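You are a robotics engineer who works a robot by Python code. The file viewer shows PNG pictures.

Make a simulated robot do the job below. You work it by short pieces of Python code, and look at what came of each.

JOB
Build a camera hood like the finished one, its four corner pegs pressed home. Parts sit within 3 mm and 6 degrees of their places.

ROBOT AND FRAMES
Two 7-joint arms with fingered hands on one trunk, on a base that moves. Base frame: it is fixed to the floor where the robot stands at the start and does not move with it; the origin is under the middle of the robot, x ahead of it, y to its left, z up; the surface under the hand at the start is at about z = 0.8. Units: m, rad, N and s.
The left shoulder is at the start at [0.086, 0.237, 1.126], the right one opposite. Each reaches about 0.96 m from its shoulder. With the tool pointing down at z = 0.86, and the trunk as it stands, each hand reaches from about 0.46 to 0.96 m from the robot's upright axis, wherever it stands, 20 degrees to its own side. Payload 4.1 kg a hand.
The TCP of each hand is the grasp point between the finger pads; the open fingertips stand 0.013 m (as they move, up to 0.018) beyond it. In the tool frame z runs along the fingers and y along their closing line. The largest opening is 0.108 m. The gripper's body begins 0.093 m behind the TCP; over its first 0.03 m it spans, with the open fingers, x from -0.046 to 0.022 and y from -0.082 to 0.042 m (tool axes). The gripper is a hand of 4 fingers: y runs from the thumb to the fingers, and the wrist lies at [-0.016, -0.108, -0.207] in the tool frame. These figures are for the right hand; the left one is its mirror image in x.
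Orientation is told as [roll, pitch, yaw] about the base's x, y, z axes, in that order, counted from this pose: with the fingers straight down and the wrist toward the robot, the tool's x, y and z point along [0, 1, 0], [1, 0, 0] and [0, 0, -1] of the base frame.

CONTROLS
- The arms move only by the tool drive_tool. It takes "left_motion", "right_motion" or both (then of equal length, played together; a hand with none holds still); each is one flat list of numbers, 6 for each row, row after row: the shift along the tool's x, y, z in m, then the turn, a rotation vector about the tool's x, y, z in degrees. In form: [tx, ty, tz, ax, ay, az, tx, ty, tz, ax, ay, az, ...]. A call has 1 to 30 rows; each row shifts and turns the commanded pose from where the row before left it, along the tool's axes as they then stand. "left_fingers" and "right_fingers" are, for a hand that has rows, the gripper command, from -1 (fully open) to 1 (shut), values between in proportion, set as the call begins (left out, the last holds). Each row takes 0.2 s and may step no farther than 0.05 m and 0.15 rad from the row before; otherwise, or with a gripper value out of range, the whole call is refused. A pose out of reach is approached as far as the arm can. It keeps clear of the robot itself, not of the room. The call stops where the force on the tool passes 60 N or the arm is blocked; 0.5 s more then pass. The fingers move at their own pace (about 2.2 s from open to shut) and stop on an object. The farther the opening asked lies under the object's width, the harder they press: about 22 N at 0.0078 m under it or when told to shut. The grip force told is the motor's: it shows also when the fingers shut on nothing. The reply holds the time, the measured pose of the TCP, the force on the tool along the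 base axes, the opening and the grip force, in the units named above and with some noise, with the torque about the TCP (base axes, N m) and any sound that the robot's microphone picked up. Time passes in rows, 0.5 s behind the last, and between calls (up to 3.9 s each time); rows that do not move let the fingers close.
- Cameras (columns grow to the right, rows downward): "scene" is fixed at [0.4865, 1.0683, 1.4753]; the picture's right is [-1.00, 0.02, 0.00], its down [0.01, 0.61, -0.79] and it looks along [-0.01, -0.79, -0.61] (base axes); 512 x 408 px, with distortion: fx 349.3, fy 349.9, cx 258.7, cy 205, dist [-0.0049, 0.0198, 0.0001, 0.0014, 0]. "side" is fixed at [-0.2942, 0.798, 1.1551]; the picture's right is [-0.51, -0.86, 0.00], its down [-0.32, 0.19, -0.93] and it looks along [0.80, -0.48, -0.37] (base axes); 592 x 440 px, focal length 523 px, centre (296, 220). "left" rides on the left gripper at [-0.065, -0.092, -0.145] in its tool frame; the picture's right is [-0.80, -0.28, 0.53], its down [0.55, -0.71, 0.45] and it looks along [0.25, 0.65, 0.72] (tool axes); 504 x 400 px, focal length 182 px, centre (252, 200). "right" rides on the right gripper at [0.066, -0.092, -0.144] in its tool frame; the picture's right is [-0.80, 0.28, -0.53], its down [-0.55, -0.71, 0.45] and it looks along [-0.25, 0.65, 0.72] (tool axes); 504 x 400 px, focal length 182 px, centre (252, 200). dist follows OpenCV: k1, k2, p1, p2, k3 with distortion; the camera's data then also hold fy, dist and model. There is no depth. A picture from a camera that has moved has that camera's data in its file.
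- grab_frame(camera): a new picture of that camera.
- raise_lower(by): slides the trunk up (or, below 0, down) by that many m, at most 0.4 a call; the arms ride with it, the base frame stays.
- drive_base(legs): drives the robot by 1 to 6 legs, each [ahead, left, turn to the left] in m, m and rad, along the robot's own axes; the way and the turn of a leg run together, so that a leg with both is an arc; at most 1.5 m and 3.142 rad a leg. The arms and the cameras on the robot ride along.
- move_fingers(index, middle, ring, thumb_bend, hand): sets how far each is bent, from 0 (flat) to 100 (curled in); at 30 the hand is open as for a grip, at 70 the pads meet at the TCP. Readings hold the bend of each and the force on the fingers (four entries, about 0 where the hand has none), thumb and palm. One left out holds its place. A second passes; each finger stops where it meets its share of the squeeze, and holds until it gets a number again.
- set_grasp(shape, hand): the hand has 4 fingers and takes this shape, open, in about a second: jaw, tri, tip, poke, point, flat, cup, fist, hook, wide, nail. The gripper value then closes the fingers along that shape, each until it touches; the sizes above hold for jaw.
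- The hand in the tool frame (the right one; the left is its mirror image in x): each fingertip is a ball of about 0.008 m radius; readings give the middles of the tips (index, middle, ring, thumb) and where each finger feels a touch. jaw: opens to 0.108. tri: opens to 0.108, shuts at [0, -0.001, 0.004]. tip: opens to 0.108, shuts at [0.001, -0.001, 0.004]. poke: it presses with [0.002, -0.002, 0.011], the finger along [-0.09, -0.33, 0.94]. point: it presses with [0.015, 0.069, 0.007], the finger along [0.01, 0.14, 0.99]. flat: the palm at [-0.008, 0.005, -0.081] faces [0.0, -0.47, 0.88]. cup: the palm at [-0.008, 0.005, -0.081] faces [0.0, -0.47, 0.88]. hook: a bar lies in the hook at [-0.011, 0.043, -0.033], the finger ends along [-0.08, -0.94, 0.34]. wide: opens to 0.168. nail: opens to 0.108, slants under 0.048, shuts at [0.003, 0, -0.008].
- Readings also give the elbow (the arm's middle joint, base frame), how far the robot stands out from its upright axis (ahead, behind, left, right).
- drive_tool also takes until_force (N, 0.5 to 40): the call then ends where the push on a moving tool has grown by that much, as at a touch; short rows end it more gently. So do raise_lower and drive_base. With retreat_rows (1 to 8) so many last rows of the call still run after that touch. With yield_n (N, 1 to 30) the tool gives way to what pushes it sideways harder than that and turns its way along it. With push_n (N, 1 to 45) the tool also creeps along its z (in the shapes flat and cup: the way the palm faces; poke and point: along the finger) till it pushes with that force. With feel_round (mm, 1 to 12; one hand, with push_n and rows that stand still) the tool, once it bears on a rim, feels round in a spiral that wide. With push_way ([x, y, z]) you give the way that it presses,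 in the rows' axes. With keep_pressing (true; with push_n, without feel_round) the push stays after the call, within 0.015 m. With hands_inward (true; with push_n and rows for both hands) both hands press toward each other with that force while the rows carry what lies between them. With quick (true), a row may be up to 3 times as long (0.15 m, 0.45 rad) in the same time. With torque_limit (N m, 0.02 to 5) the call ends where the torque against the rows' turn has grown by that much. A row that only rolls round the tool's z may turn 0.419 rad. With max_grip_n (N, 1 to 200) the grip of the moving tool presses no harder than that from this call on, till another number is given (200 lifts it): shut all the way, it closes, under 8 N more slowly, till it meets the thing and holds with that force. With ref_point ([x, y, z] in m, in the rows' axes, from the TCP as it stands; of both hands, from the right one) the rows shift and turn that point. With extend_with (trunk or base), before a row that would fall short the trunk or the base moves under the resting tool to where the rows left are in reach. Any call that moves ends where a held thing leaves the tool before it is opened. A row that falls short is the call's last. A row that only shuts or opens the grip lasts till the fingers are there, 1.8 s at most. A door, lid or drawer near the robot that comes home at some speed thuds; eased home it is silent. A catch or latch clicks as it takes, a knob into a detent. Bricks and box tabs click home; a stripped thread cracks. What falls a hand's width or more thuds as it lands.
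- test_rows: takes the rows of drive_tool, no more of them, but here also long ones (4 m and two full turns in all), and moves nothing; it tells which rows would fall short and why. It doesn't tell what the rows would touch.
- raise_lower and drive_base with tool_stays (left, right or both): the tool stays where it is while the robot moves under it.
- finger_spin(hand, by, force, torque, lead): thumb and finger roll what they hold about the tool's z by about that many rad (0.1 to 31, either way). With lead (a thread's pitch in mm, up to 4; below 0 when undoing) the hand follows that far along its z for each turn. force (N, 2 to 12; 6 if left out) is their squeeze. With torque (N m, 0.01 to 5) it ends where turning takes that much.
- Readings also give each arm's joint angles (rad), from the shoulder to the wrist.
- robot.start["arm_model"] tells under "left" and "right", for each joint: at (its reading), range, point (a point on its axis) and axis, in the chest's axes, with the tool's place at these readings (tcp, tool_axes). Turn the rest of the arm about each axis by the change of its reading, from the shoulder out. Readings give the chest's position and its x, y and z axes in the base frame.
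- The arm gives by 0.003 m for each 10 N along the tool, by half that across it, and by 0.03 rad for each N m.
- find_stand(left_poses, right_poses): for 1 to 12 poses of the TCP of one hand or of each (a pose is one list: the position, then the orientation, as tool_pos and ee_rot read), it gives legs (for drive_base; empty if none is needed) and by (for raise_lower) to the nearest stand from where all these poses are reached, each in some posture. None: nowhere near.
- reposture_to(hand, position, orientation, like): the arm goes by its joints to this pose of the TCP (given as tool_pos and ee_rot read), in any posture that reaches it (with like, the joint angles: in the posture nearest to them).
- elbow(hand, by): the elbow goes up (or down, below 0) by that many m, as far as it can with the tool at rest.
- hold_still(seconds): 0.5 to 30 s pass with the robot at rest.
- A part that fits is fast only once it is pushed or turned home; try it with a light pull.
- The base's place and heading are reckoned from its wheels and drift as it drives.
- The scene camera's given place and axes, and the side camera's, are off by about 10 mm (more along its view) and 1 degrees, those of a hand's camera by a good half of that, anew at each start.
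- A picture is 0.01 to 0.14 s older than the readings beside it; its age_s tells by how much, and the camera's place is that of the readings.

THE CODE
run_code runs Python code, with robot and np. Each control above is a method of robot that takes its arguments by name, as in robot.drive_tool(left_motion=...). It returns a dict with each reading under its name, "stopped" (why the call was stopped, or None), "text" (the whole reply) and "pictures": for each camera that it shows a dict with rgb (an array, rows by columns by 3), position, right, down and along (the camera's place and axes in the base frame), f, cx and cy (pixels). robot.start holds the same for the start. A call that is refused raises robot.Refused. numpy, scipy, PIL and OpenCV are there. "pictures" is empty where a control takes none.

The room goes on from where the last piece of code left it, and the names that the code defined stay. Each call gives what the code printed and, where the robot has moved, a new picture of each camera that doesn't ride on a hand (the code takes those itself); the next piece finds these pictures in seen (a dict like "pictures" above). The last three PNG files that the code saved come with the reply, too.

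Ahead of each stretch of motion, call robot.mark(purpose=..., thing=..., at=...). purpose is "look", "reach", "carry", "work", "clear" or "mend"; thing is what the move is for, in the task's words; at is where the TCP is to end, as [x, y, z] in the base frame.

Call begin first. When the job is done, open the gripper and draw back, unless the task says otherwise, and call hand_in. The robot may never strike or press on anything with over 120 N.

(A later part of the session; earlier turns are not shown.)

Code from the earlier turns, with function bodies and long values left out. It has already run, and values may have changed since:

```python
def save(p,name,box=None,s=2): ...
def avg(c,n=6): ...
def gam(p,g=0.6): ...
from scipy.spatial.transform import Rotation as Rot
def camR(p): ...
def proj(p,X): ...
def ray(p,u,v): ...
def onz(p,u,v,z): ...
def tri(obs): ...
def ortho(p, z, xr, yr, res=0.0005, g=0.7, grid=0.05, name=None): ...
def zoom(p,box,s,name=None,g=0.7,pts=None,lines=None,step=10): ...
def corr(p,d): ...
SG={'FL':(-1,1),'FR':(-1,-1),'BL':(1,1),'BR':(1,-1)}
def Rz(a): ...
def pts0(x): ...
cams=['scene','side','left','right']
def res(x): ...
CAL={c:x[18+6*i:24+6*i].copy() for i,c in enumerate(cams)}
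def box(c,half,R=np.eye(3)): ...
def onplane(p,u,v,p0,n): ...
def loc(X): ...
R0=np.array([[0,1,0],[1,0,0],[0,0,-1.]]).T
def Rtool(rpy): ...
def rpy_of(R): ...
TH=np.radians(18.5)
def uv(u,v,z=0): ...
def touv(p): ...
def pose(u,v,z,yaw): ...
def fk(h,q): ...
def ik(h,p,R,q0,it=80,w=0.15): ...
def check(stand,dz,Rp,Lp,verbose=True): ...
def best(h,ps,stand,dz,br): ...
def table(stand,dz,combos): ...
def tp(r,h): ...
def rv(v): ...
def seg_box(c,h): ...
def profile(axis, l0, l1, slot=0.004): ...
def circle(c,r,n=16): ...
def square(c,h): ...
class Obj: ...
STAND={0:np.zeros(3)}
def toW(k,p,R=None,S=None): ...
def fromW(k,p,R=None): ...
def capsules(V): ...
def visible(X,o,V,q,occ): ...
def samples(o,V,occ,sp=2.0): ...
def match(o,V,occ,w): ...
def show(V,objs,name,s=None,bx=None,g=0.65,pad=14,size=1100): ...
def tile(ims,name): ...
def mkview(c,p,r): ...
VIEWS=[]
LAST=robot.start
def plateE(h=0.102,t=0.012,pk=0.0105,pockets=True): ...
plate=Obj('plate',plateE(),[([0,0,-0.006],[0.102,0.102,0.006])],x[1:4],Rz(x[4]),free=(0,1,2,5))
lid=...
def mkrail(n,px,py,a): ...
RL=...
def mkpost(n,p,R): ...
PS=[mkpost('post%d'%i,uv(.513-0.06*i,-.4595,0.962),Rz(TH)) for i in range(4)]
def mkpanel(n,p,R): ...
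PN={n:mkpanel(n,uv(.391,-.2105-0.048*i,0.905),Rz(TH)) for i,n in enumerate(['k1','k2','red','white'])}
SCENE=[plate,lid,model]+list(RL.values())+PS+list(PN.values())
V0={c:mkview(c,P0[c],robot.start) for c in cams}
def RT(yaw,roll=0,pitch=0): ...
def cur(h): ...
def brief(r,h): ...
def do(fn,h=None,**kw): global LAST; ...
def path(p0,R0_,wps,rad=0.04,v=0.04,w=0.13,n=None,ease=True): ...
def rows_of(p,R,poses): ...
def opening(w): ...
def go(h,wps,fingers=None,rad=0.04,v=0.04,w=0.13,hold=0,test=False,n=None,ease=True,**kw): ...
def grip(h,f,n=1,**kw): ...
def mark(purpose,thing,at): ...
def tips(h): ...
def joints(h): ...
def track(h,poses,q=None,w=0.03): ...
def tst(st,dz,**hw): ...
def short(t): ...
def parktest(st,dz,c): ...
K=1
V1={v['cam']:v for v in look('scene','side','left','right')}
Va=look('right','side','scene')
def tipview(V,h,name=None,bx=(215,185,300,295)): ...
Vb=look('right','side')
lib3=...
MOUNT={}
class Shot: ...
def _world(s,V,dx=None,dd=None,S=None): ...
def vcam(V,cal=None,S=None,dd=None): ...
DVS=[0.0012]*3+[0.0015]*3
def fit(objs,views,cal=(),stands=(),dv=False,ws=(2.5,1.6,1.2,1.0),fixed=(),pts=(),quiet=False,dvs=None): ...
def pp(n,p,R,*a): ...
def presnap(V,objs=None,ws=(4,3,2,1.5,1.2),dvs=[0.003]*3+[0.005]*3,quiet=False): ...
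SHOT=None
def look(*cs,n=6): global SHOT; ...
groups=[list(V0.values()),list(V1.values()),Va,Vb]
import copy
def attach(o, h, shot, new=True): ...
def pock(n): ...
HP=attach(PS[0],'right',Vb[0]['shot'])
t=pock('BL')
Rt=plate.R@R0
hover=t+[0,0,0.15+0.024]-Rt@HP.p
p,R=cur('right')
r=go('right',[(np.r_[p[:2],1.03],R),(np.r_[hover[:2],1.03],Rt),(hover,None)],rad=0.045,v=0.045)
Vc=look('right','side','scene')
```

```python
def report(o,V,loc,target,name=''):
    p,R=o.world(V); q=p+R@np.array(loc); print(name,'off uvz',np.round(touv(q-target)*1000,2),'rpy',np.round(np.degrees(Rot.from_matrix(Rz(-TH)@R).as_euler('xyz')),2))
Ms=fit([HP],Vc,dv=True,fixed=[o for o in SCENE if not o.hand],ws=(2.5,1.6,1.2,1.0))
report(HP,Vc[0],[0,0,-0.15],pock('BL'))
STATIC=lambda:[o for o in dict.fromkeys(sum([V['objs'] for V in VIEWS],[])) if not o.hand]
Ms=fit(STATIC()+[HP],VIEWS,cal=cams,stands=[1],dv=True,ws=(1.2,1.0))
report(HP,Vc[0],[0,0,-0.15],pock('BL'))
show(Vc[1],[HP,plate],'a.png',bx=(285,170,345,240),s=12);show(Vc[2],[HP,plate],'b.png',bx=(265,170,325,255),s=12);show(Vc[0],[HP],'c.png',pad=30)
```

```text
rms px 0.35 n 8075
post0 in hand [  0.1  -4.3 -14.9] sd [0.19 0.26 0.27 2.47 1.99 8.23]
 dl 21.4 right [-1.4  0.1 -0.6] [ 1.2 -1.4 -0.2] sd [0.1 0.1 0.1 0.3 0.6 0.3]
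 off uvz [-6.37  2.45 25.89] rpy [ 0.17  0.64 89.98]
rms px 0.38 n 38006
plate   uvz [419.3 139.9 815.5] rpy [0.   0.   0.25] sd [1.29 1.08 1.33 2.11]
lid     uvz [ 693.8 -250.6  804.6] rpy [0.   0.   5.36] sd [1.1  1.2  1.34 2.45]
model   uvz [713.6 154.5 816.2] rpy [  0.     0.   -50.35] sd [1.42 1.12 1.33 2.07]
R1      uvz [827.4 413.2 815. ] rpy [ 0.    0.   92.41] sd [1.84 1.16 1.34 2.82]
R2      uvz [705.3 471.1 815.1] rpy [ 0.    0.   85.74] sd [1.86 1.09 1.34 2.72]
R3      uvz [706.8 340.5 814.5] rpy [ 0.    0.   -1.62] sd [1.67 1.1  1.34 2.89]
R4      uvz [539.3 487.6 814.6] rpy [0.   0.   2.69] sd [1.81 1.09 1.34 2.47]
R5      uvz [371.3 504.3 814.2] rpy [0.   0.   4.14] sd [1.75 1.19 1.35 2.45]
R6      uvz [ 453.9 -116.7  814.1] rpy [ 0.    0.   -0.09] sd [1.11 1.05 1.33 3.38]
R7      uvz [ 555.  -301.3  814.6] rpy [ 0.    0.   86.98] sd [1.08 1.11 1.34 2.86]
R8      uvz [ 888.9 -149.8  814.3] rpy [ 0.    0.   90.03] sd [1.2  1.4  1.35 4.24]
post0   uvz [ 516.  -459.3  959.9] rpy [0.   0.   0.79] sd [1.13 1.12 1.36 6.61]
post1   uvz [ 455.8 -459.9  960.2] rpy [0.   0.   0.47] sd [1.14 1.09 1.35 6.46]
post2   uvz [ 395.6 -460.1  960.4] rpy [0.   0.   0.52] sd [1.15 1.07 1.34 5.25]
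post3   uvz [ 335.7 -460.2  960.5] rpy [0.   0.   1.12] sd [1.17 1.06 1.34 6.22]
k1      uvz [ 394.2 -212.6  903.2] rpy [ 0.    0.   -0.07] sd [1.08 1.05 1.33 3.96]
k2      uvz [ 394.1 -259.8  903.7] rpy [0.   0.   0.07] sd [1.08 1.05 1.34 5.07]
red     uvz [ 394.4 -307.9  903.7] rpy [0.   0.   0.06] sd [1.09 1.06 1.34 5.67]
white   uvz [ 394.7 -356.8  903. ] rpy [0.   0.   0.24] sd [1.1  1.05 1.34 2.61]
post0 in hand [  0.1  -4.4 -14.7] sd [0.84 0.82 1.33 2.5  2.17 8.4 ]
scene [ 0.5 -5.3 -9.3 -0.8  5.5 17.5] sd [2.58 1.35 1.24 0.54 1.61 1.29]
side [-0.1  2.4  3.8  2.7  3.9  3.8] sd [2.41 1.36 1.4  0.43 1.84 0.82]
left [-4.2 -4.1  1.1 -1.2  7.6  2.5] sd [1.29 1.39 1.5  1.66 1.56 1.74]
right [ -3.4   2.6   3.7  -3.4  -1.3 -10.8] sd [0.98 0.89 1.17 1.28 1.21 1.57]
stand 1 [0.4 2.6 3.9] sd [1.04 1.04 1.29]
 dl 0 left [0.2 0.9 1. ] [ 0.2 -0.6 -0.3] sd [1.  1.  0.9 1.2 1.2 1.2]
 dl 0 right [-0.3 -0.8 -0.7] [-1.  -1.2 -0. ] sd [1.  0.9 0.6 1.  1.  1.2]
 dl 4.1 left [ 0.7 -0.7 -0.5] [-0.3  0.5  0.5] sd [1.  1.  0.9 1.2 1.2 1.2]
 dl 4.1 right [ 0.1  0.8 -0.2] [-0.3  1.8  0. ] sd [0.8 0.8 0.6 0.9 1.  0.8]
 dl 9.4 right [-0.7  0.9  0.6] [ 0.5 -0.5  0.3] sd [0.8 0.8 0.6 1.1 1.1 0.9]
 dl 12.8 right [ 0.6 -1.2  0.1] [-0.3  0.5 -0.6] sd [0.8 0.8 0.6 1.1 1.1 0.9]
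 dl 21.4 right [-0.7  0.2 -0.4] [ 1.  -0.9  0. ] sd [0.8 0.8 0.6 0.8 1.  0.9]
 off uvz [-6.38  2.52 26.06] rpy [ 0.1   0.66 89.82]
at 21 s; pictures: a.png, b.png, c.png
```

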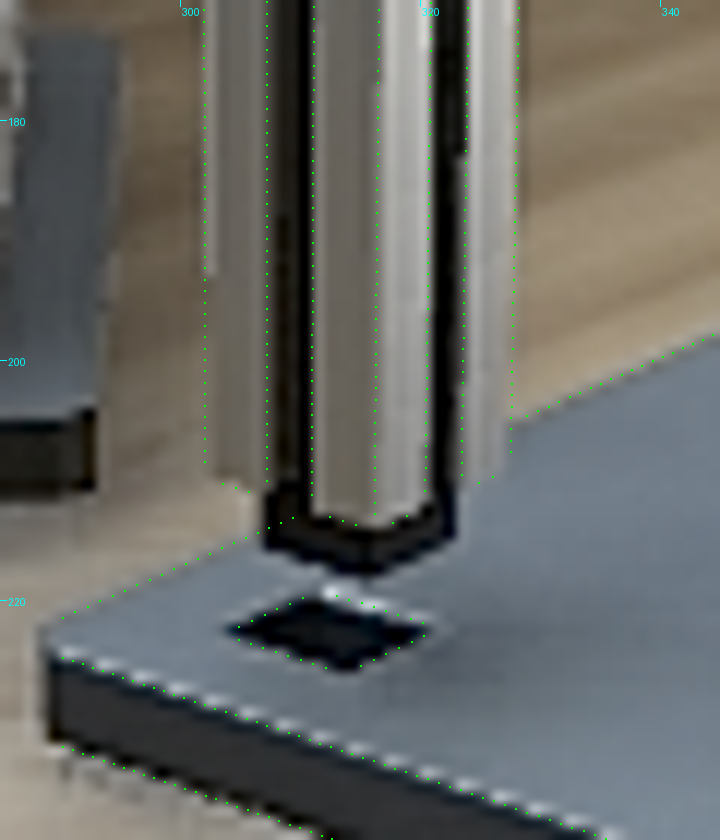

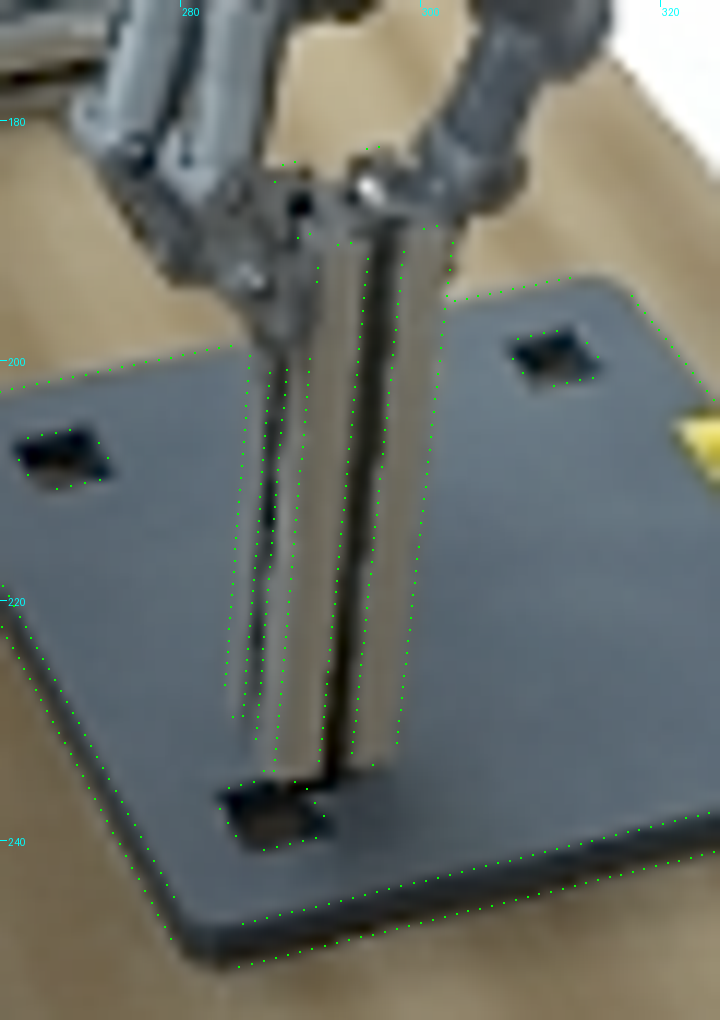

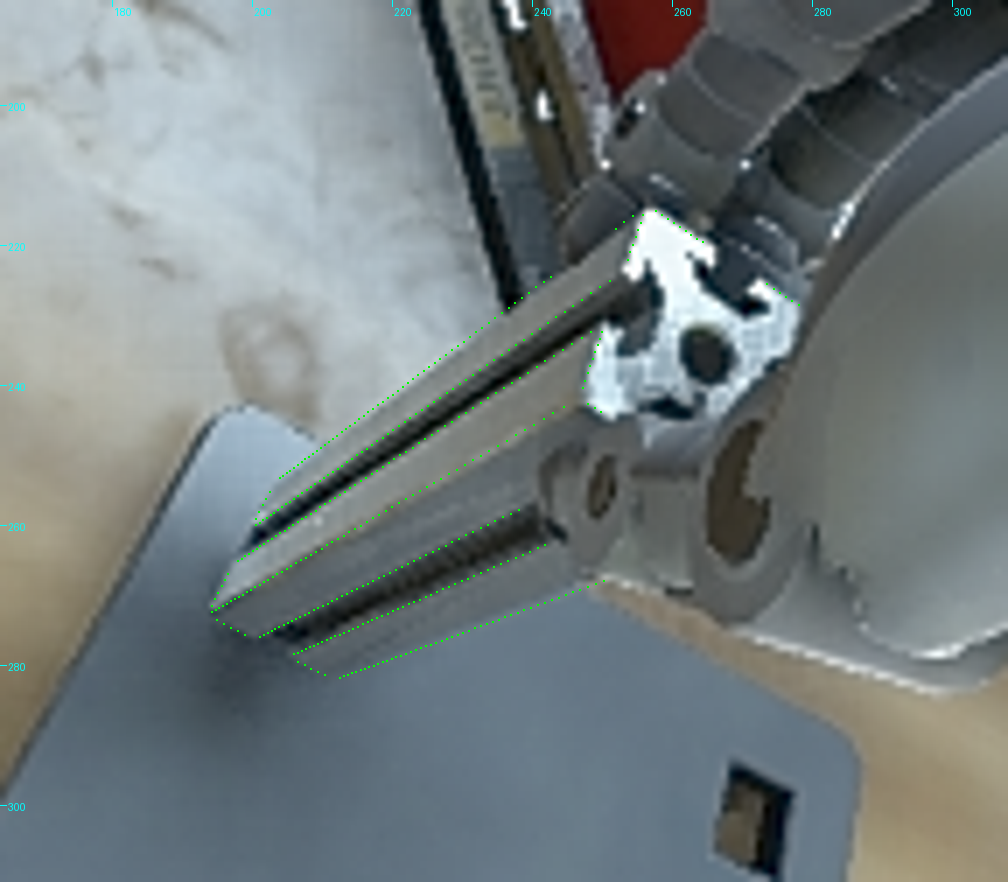

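```python
def nearest(R,Rt,syms):
    return min([Rt@S for S in syms],key=lambda Q:Rot.from_matrix(Q@R.T).magnitude())
SY4=[Rz(k*np.pi/2) for k in range(4)];SY2=[np.eye(3),Rz(np.pi)]
def aim(o,V,pt,Rt,syms=SY4):
    # tool pose, as the readings will give it, that puts the held thing at pt,Rt
    h=o.hand; sh=V['shot']; t,R=sh.pose(h); Ro=nearest(R@o.R,Rt,syms); Rd=Ro@o.R.T; td=pt-Rd@o.p
    tr,Rr=toW(sh.stand,*sh.tool[h]); return tr+(td-t),Rd@R.T@Rr
def measure(o,cs,quiet=True,ws=(2.5,1.6,1.2,1.0)):
    prev=SHOT; Vs=look(*cs); h=o.hand
    if prev is not SHOT and np.linalg.norm(prev.tool[h][0]-SHOT.tool[h][0])<0.05: SHOT.dl[h]=prev.dl[h].copy()
    presnap(Vs[0],quiet=True,ws=(3,2,1.2))
    fit([o],Vs,dv=True,fixed=[x for x in SCENE if not x.hand],ws=ws,quiet=quiet); return Vs
w=aim(HP,Vc[0],pock('BL')+[0,0,0.15+0.014],plate.R)
r=go('right',[w],v=0.006)
Vd=measure(HP,('right','side','scene'),False)
report(HP,Vd[0],[0,0,-0.15],pock('BL'))
tile([show(Vd[1],[HP,plate],None,bx=(285,170,345,240),s=10),show(Vd[2],[HP,plate],None,bx=(265,180,325,250),s=10)],'a.png')
```

```text
t22.9 right uvz [493.4 209.3 965.6] rpy [0.57 0.   0.8 ] F [-0.3 -1.3 -1.3] T [-0.03  0.04  0.02] open 20.0 grip 22.2 stop: None
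   > right joints allow a turn about the tool's z of: [1.571, -1.047]
rms px 0.36 n 8019
post0 in hand [  0.2  -4.5 -14.8] sd [0.2  0.25 0.27 2.32 2.05 8.03]
 dl 22.9 right [ 0.3 -0.3 -1.4] [ 0.1 -0.9 -0.5] sd [0.1 0.1 0.1 0.3 0.6 0.3]
 off uvz [ 0.22 -1.17 13.53] rpy [-0.01 -0.04 89.56]
at 23 s; pictures: scene, side, a.png
```

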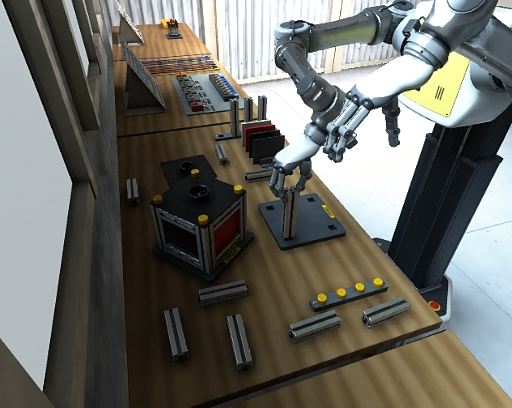

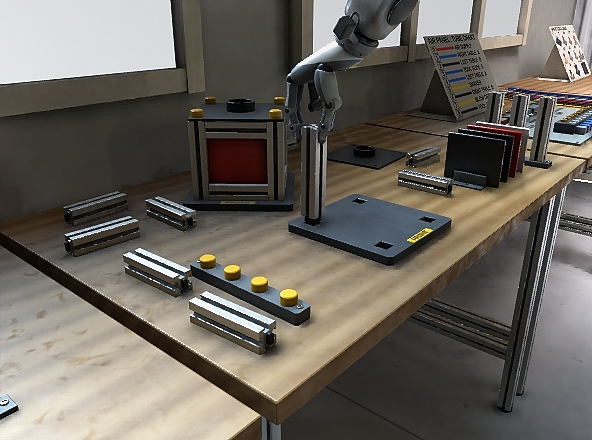

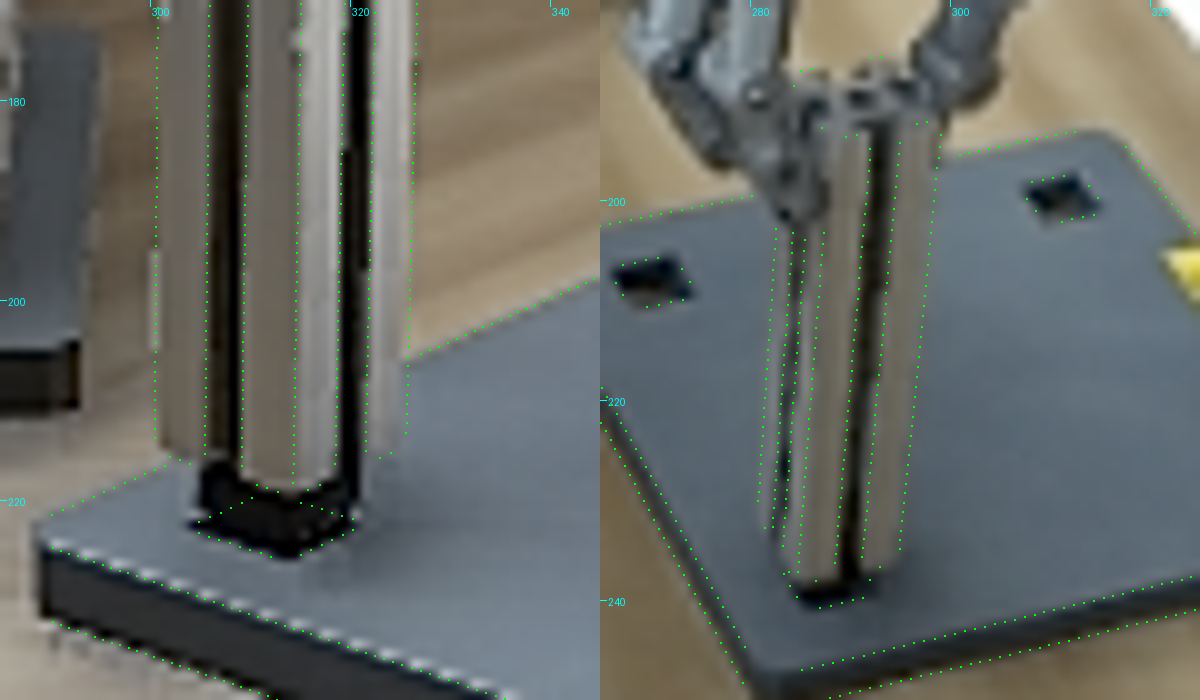

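```python
w1=aim(HP,Vd[0],pock('BL')+[0,0,0.15+0.0115],plate.R); w2=(w1[0]-[0,0,0.015],w1[1])
r=go('right',[w1,w2],v=0.003,rad=0.001,until_force=8)
tips('right')
Ve=measure(HP,('right','side','scene'),False)
report(HP,Ve[0],[0,0,-0.15],pock('BL'))
tile([show(Ve[1],[HP,plate],None,bx=(285,170,345,240),s=10),show(Ve[2],[HP,plate],None,bx=(265,180,325,250),s=10)],'a.png')
```

```text
t25.0 right uvz [493.8 209.  952.4] rpy [0.63 0.   1.78] F [-0.6  1.3  5.4] T [-0.01  0.07 -0.02] open 19.6 grip 21.7 stop: None
   > right joints allow a turn about the tool's z of: [1.571, -1.047]
[[9.8, 15.3, 4.1], [-8.9, 16.4, 4.5], [-27.4, -4.5, -70.8], [0.5, -17.3, 1.7]] [9.9, 8.4, 0.0, 0.1, 41.5, 0.0] [64.0, 64.0, 100.0, 62.0]
rms px 0.36 n 7969
post0 in hand [  0.1  -4.1 -14.4] sd [0.21 0.29 0.33 2.72 2.25 8.38]
 dl 25.0 right [-0.2  0.7 -1.9] [-1.5 -1.  -1. ] sd [0.1 0.1 0.1 0.3 0.6 0.3]
 off uvz [ 0.21 -0.47 -0.63] rpy [ 0.11 -0.08 91.04]
at 25 s; pictures: scene, side, a.png
```

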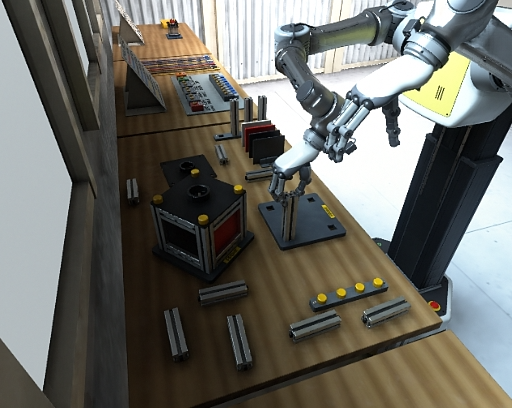

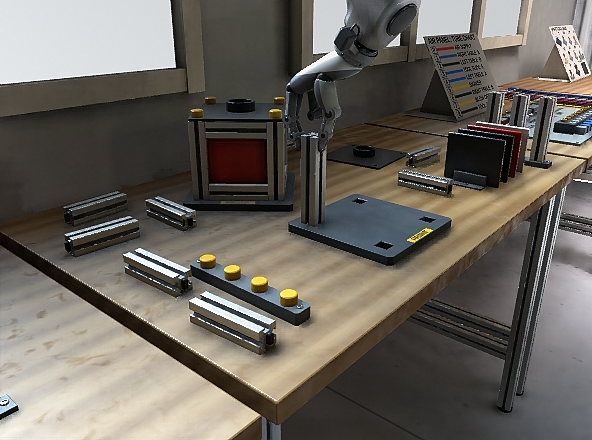

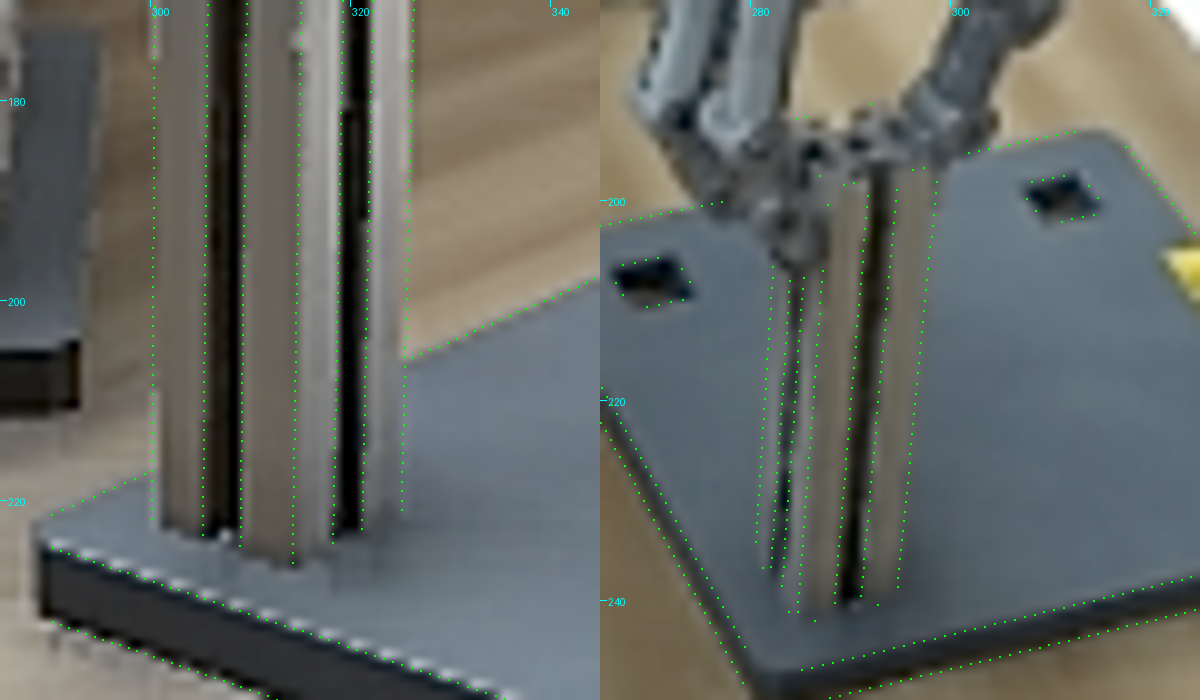

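```python
def detach(o,V,name=None,free=(0,1,2,3,4,5),sig=(0.0015,0.0015,0.0008,0.01,0.01,0.02)):
    p,R=o.world(V); n=copy.copy(o); n.p=p;n.R=R;n.hand=None;n.free=list(free);n.sig=sig;n.prior=None
    if name: n.name=name
    SCENE.remove(o); SCENE.append(n); return n
BP={}
p,R=cur('right'); mark('clear','corner post',p+[0,0,0.06])
r=grip('right',opening(0.054)); tips('right')
BP['BL']=detach(HP,Ve[0],'BL'); BP['BL'].p=pock('BL')+[0,0,0.15]; BP['BL'].R=plate.R.copy(); BP['BL'].prior=(BP['BL'].p.copy(),plate.R.copy())
def postgrip(o,z): 
    t=o.p.copy(); t[2]=z; return t+RT(-89.6)@[0.0,0.001,0]
o=PS[1]; mark('reach','corner post',postgrip(o,0.947))
p,R=cur('right')
r=go('right',[(p+[0,0,0.075],R),(postgrip(o,1.035),RT(-89.6)),(postgrip(o,0.985),None)],rad=0.045,v=0.045)
Va=look('right','side','scene'); presnap(Va[0])
fit([o,BP['BL']],Va,dv=True,fixed=[x for x in SCENE if x not in(o,BP['BL'])])
tile([show(Va[0],[o],None,size=700),show(Va[1],[BP['BL']],None,size=700)],'a.png')
```

```text
t27.4 right uvz [494.2 210.2 950.5] rpy [ 0.63 -0.17  1.66] F [ 1.2  0.9 -0.4] T [ 0.12 -0.09 -0.02] open 57.2 grip 0.1 stop: None
   > right joints allow a turn about the tool's z of: [1.571, -1.047]
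[[8.6, 35.1, 4.9], [-9.0, 33.5, 3.7], [-26.7, -6.6, -60.0], [-3.7, -38.5, 1.4]] [0.0, 0.0, 0.0, 0.1, 32.6, 0.1] [50.0, 50.0, 95.0, 48.0]
t32.5 right uvz [ 453.2 -464.3  984.8] rpy [ -0.11  -0.06 -89.55] F [ 0.3 -0.8 -0.2] T [-0.   -0.06  0.  ] open 54.4 grip 0.0 stop: None
   > right joints allow a turn about the tool's z of: [4.538, -1.396]
rms px 0.50 n 1050
 dl 32.5 right [-0.2  0.4 -1. ] [ 1.5  0.4 -0.2] sd [0.2 0.2 0.2 1.3 1.3 0.7]
rms px 0.38 n 6752
post1   uvz [ 455.7 -459.8  959.8] rpy [0.   0.   0.81] sd [ 0.15  0.22  0.41 10.03]
BL      uvz [488.7 208.8 966.4] rpy [-0.36 -0.    0.19] sd [ 0.86  0.78  0.47  6.12  6.92 18.63]
 dl 32.5 right [-0.2  0.6 -0.9] [0.1 0.2 0.1] sd [0.2 0.2 0.2 1.  1.1 0.6]
at 33 s; pictures: scene, side, a.png
```

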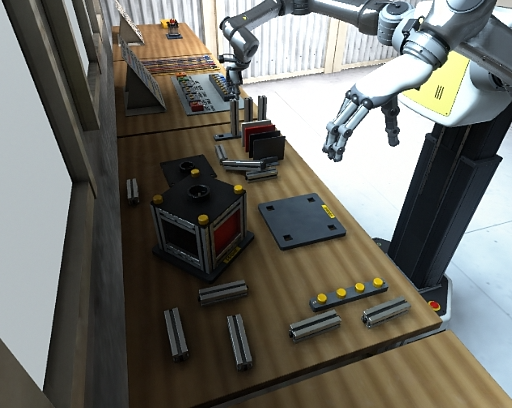

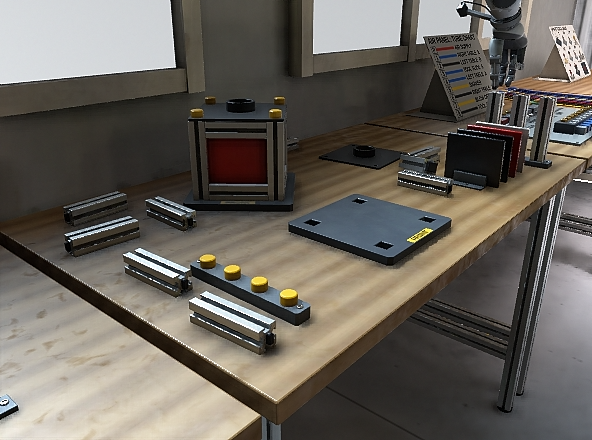

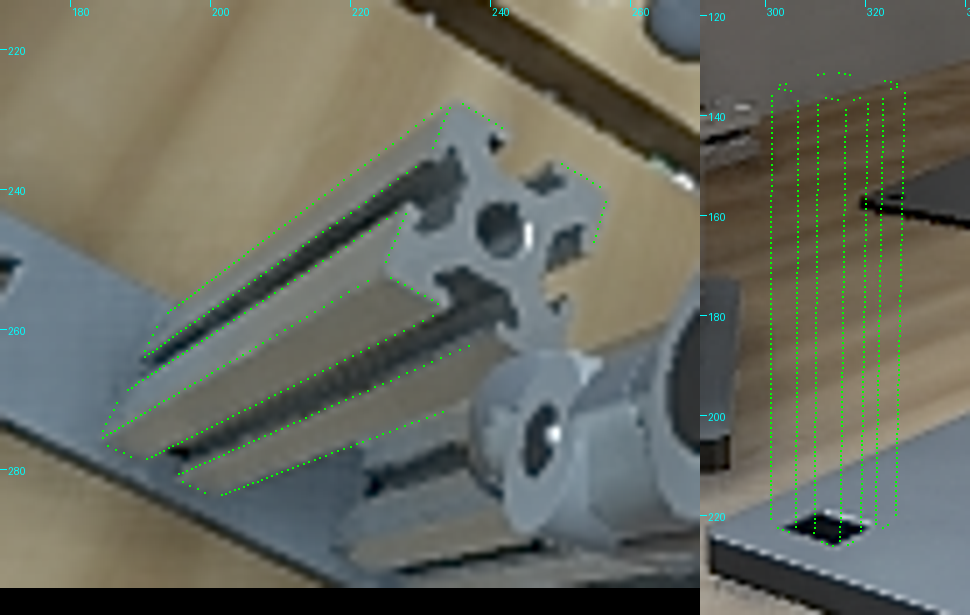

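```python
SCENE.remove(BP['BL'])
for V in Va: V['objs'].remove(BP['BL'])
Va.append(look('left')[0])
tips('right'); print(LAST['text'][-900:])
objs=[RL['R6'],RL['R7'],lid]+list(PN.values())
show(Va[1],objs,'a.png',bx=(380,110,540,210),s=9);show(Va[2],objs,'b.png',bx=(200,110,300,195),s=13);show(Va[0],objs,'c.png',bx=(0,150,400,400),s=3)
```

```text
[[8.6, 35.1, 4.9], [-9.0, 33.5, 3.7], [-26.7, -6.6, -60.0], [-3.0, -34.7, 3.6]] [0.0, 0.0, 0.1, 0.0, 0.1, 0.1] [50.0, 50.0, 95.0, 49.0]
elbow: [-0.0739, 0.6429, 1.2465]
right_tool_pos: [0.5745, -0.3, 0.9848]
right_ee_rot: [-0.002, -0.001, -1.244]
right_wrist_force: [0.5, -0.7, -0.2]
right_ft_torque: [0.02, -0.06, 0.0]
right_opening: 0.0544
right_finger_force: 0.0
right_shape: tri
right_bend: [50.0, 50.0, 95.0, 49.0]
right_finger forces: [0.0, 0.0, 0.1, 0.0, 0.1, 0.1]
right_fingertips: [[0.0086, 0.0351, 0.0049], [-0.009, 0.0335, 0.0037], [-0.0267, -0.0066, -0.06], [-0.003, -0.0347, 0.0036]]
right_joint angles: [1.227, 1.431, -1.37, 1.639, -2.025, 1.641, -1.058]
right_elbow: [0.3185, -0.4412, 1.3038]
right joints allow a turn about the tool's z of: [4.538, -1.396]
trunk travel left (down, up): [-0.752, 0.188]
robot x, y, heading: [-0.1294, 0.0093, 0.334]
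stands out: [0.661, 0.289, 0.659, 0.647]
chest position: [-0.1211, 0.0091, 1.2459]
chest axes: [[0.9449, 0.3273, -0.0036], [-0.3273, 0.9449, 0.0002], [0.0035, 0.001, 1.0]]
at 33 s; pictures: a.png, b.png, c.png
```

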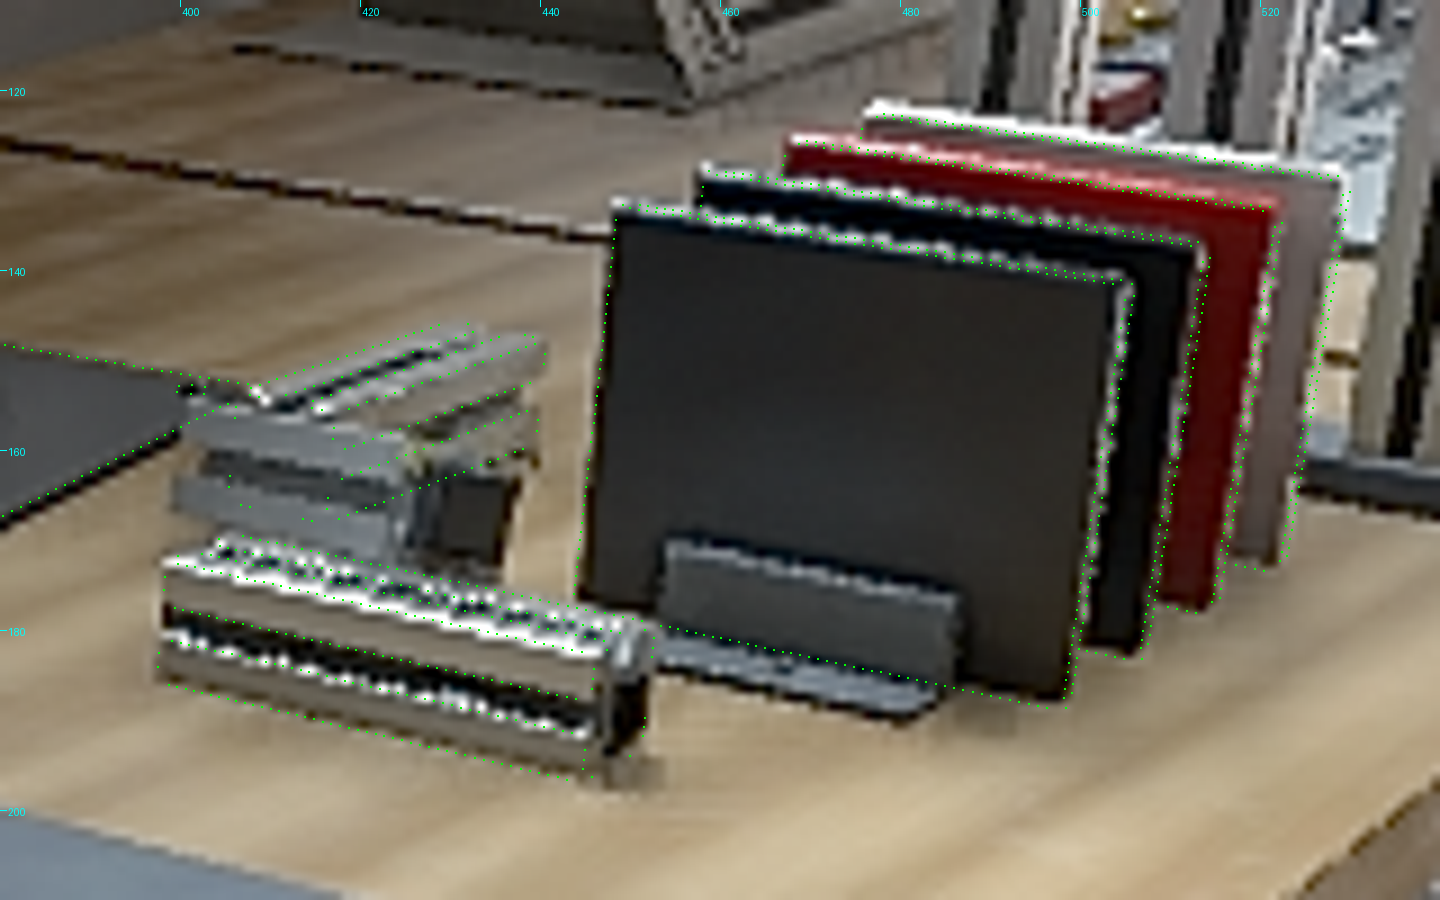

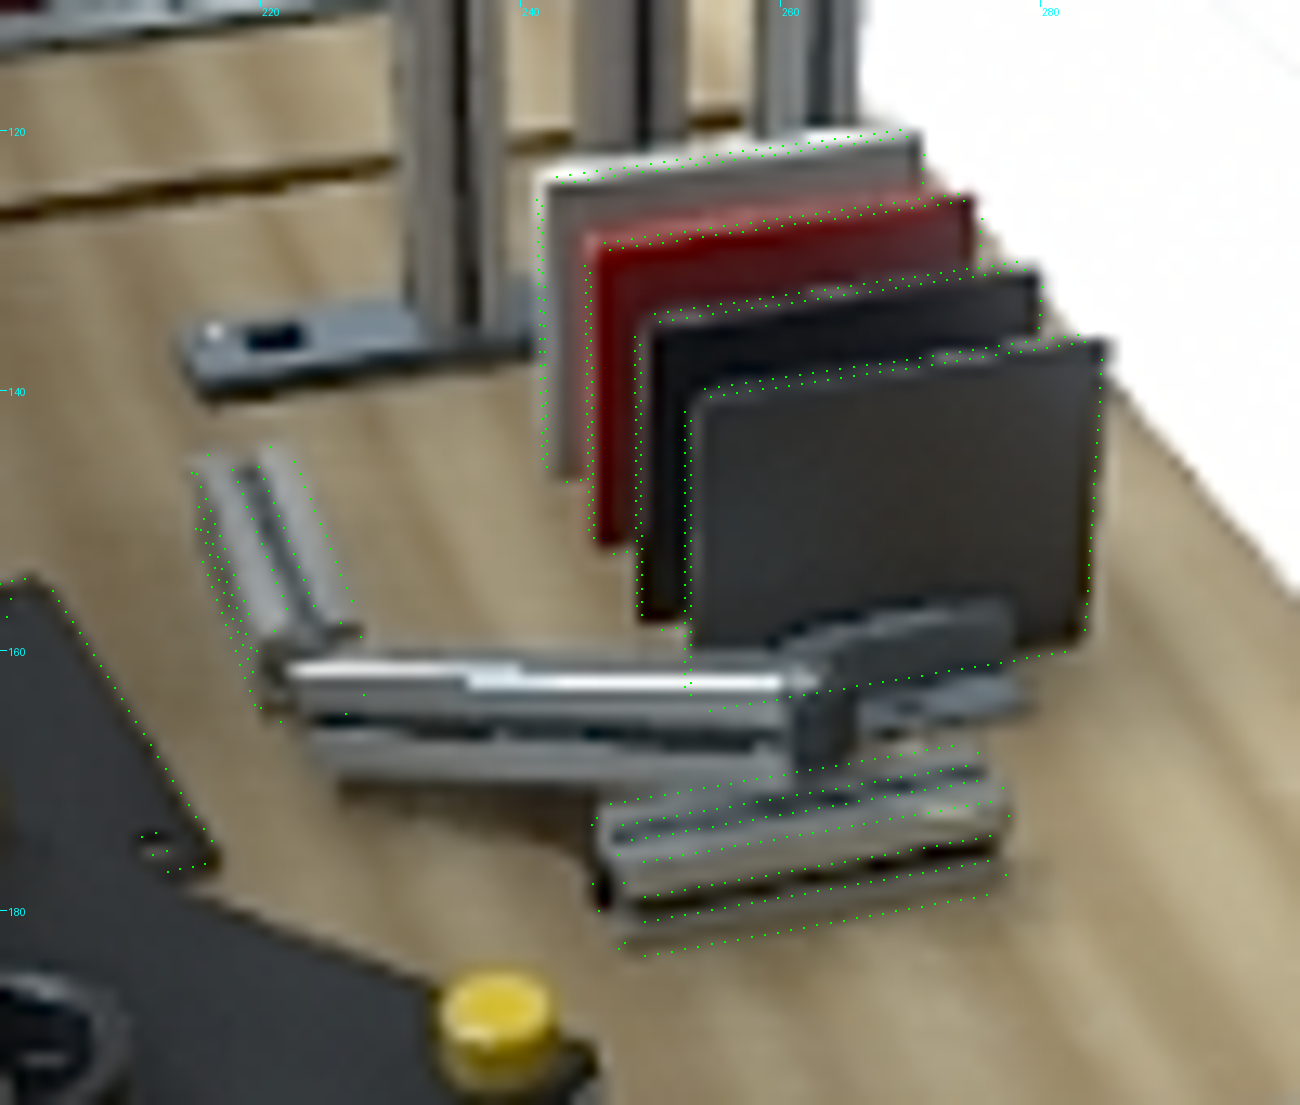

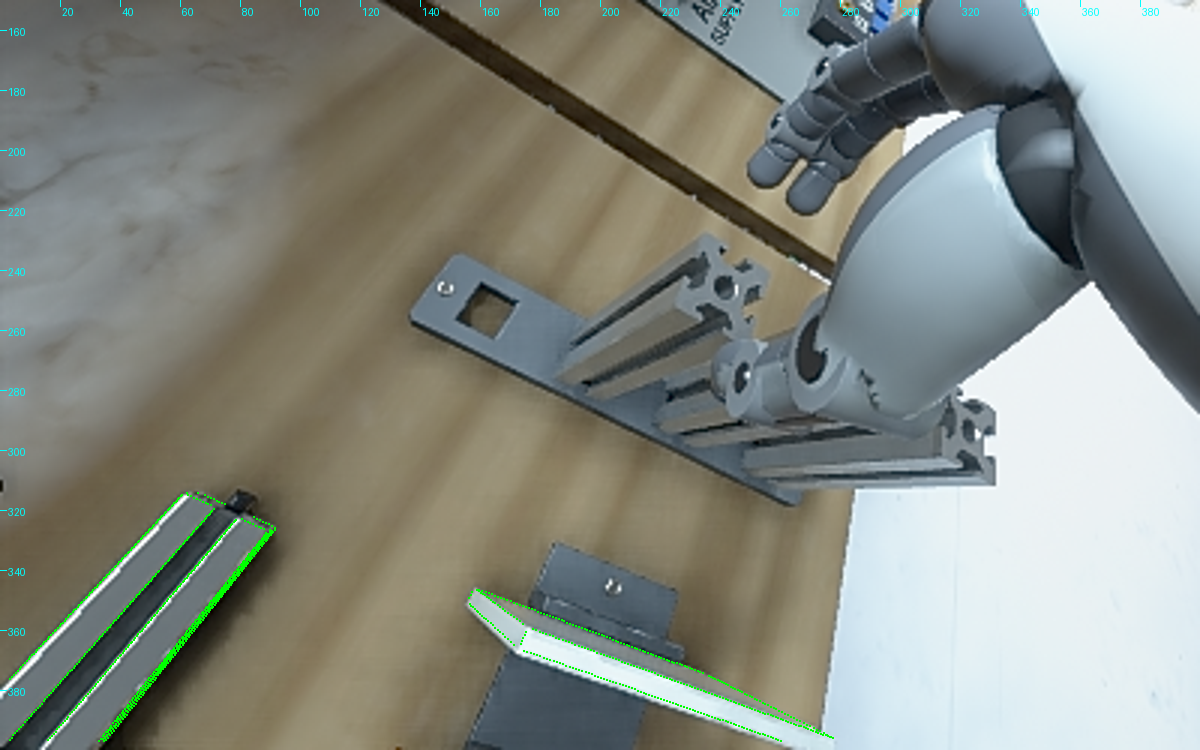

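```python
o=PS[1]; sh=Va[0]['shot']
tgt=postgrip(o,0.947)-sh.dl['right'][:3]
r=go('right',[(tgt+[0,0,0.02],RT(-89.6)),(tgt,None)],v=0.015,fingers=opening(0.046),max_grip_n=6)
r=grip('right',1.0,max_grip_n=6); tips('right'); print(LAST.get('right_touch'))
r=do('hold_still','right',seconds=1.0); tips('right')
Vb=look('right','side'); presnap(Vb[0])
HP=attach(o,'right',Vb[0]['shot']); print(HP.p)
show(Vb[0],[o],'a.png',pad=30)
```

```text
t33.9 right uvz [ 455.4 -458.3  946.3] rpy [ -0.11  -0.06 -89.55] F [-0.  -0.4 -0.4] T [0.   0.   0.01] open 46.3 grip 0.0 stop: None
   > right joints allow a turn about the tool's z of: [4.538, -1.396]
t35.6 right uvz [ 455.6 -458.2  946.2] rpy [ -0.11  -0.06 -89.55] F [ 0.1 -0.1 -1.1] T [ 0.01  0.04 -0.01] open 22.4 grip 5.1 stop: None
   > right joints allow a turn about the tool's z of: [4.538, -1.396]
[[10.4, 16.8, 4.4], [-10.6, 15.8, 3.4], [-26.8, -8.1, -63.8], [-1.4, -20.6, 3.0]] [1.6, 1.8, 0.0, 0.1, 6.9, 0.1] [64.0, 64.0, 98.0, 61.0]
[[0.0093, 0.0106, 0.0039], [-0.0111, 0.0106, 0.0041], None, [-0.0012, -0.0187, 0.0022]]
t36.6 right uvz [ 455.6 -458.4  946.6] rpy [ -0.11  -0.06 -89.55] F [ 0.3 -0.5  1.2] T [0.   0.   0.04] open 18.9 grip 5.8 stop: None
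[[9.6, 15.5, 3.6], [-8.2, 15.9, 4.6], [-26.6, -4.7, -70.0], [-1.4, -20.6, 3.0]] [2.5, 2.8, 0.1, 0.0, 8.9, 0.0] [64.0, 64.0, 100.0, 62.0]
rms px 0.48 n 1131
 dl 36.6 right [0.9 0.  0.3] [-0.1  1.4  0.9] sd [0.2 0.1 0.2 1.2 1.5 0.6]
[-0.0009  0.0015 -0.0128]
at 37 s; pictures: scene, side, a.png
```

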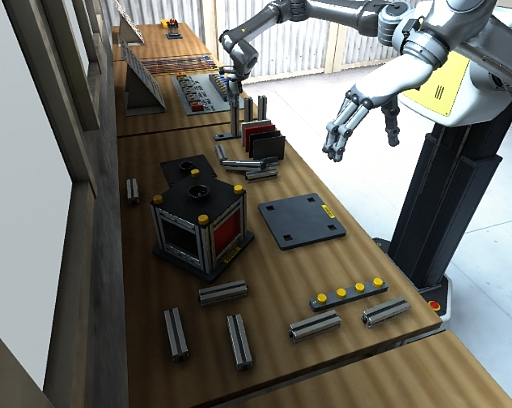

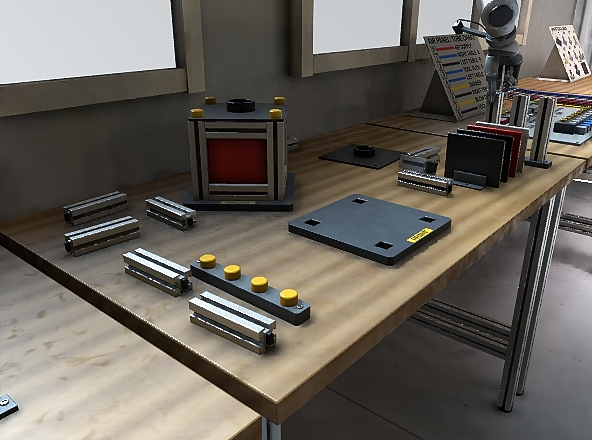

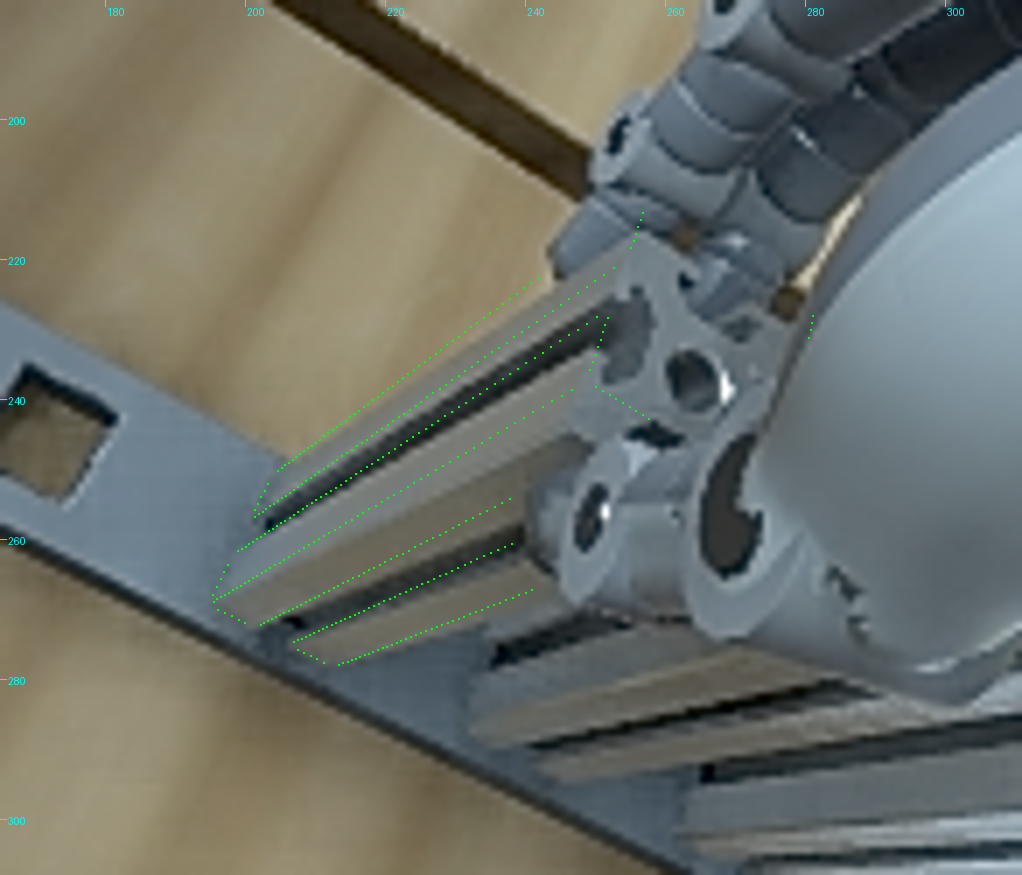

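```python
HP.p=np.array([-0.001,-0.0044,-0.0135]); HP.sig=(0.002,0.04)
# it leans about its foot in the rack
HP.R=rv([-0.04,0,0])@HP.R
fit([HP],[dict(Vb[0],objs=SCENE),dict(Vb[1],objs=SCENE)],ws=(3,2,1.5,1.0))
print('foot in hand',HP.p+HP.R@[0,0,-0.15])
p,R=cur('right'); t=pock('BL'); Rt=plate.R@R0
hover=t+[0,0,0.024]-Rt@(HP.p+HP.R@[0,0,-0.15])
mark('carry','corner post',hover-[0,0,0.024])
r=go('right',[(p+[0,0,0.025],R)],v=0.01)
tips('right')
Vb2=measure(HP,('right','side'),False); print('foot in hand',HP.p+HP.R@[0,0,-0.15])
show(Vb2[0],[HP],'a.png',pad=30)
```

```text
rms px 0.33 n 290
post1 in hand [ -0.3  -5.6 -13.9] sd [0.23 0.3  0.43 3.4  3.24 9.26]
foot in hand [-0.0003  0.001   0.1359]
t38.0 right uvz [ 456.7 -457.8  971.4] rpy [ -0.11  -0.06 -89.55] F [ 0.2  0.  -1.2] T [ 0.01 -0.01 -0.02] open 18.6 grip 6.5 stop: None
   > right joints allow a turn about the tool's z of: [4.538, -1.396]
[[9.6, 15.5, 3.6], [-8.6, 15.9, 5.7], [-26.4, -4.3, -70.1], [-1.4, -20.6, 3.0]] [2.3, 2.6, 0.0, 0.0, 9.3, 0.0] [64.0, 63.0, 100.0, 62.0]
rms px 0.37 n 4567
post1 in hand [ -0.   -5.5 -13.9] sd [0.22 0.32 0.44 3.04 2.57 9.43]
 dl 38.0 right [-1.   0.   0.2] [0.6 0.3 0.3] sd [0.2 0.2 0.2 1.  1.2 0.6]
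foot in hand [ 0.0006 -0.0012  0.136 ]
at 38 s; pictures: scene, side, a.png
```

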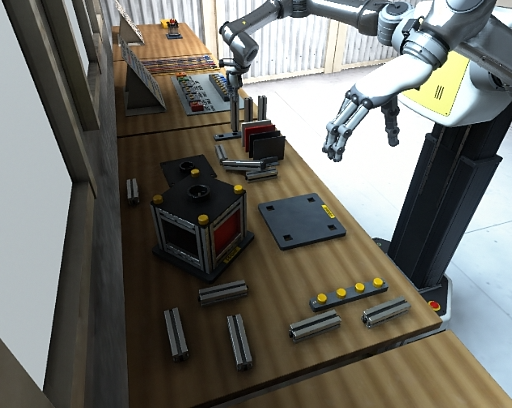

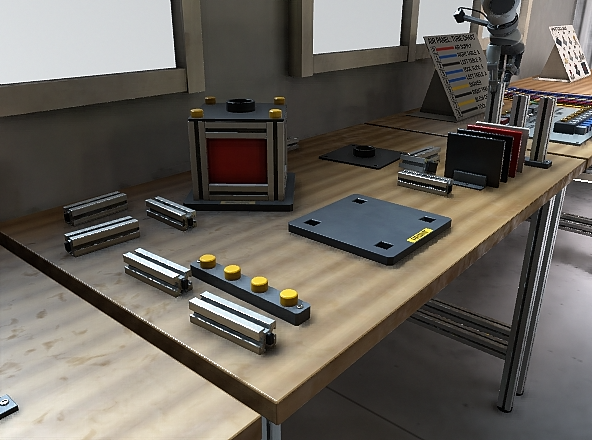

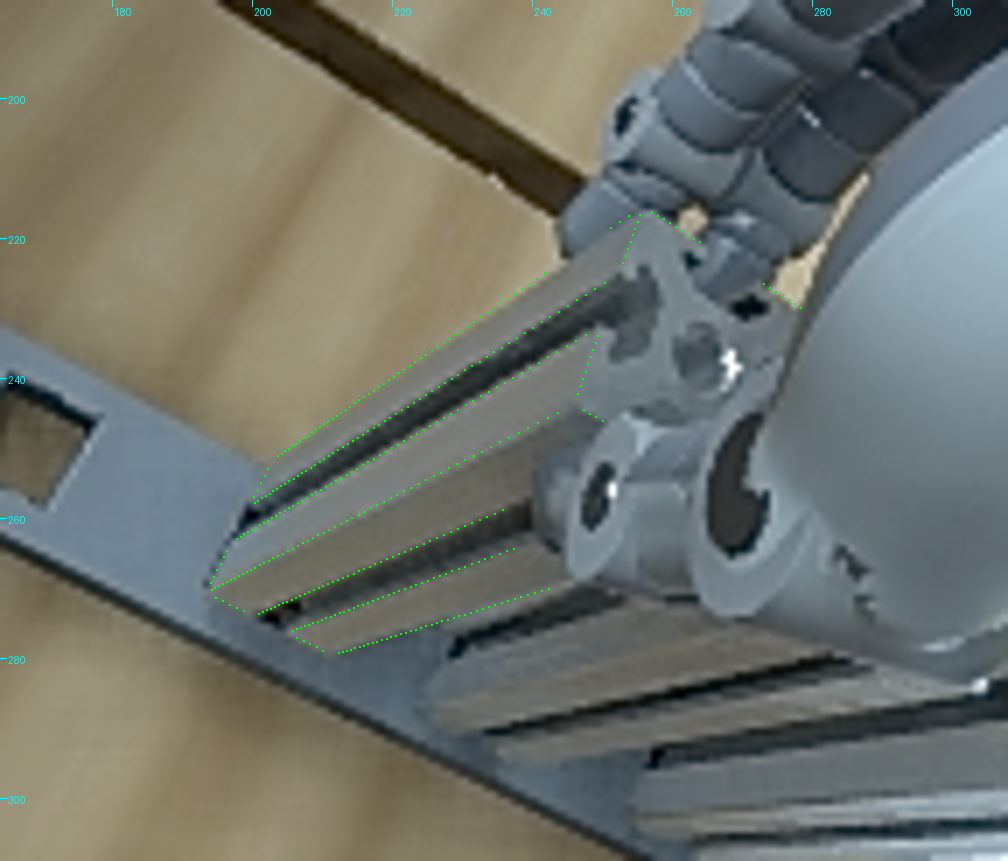

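```python
def toolfor(o,pt,Rt,Rtool_guess,syms=SY4):
    Ro=nearest(Rtool_guess@o.R,Rt,syms); Rd=Ro@o.R.T; return pt-Rd@o.p,Rd
t,Rt=toolfor(HP,pock('BL')+[0,0,0.15+0.018],plate.R,RT(0))
p,R=cur('right')
r=go('right',[(uv(.515,-.44,1.025),R),(uv(.51,0.0,1.03),None),(np.r_[t[:2],1.02],Rt),(t,None)],rad=0.05,v=0.04)
tips('right')
Vd=measure(HP,('right','side','scene'),False)
report(HP,Vd[0],[0,0,-0.15],pock('BL'))
tile([show(Vd[1],[HP,plate],None,bx=(285,170,345,240),s=10),show(Vd[2],[HP,plate],None,bx=(265,180,325,250),s=10)],'a.png')
show(Vd[0],SCENE,'b.png',bx=(250,280,450,400),s=6)
```

```text
t42.7 right uvz [495.7 210.  969.5] rpy [-0.29  1.6  -0.57] F [-0.1 -0.2 -1.4] T [0.03 0.04 0.03] open 19.8 grip 6.0 stop: None
   > right joints allow a turn about the tool's z of: [1.396, -1.047]
[[9.6, 15.5, 3.6], [-10.2, 15.0, 3.7], [-26.4, -4.3, -70.1], [-1.4, -20.6, 3.0]] [2.4, 2.4, 0.0, 0.0, 9.8, 0.1] [64.0, 64.0, 100.0, 61.0]
rms px 0.37 n 7813
post1 in hand [  0.5  -6.4 -14.7] sd [0.18 0.24 0.27 2.41 2.08 8.48]
 dl 42.7 right [ 0.1  1.1 -0.3] [ 2.1 -0.5  1.1] sd [0.1 0.1 0.1 0.3 0.6 0.3]
 off uvz [-0.15  1.33 18.5 ] rpy [ 0.4   0.05 88.76]
at 43 s; pictures: scene, side, a.png, b.png
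```

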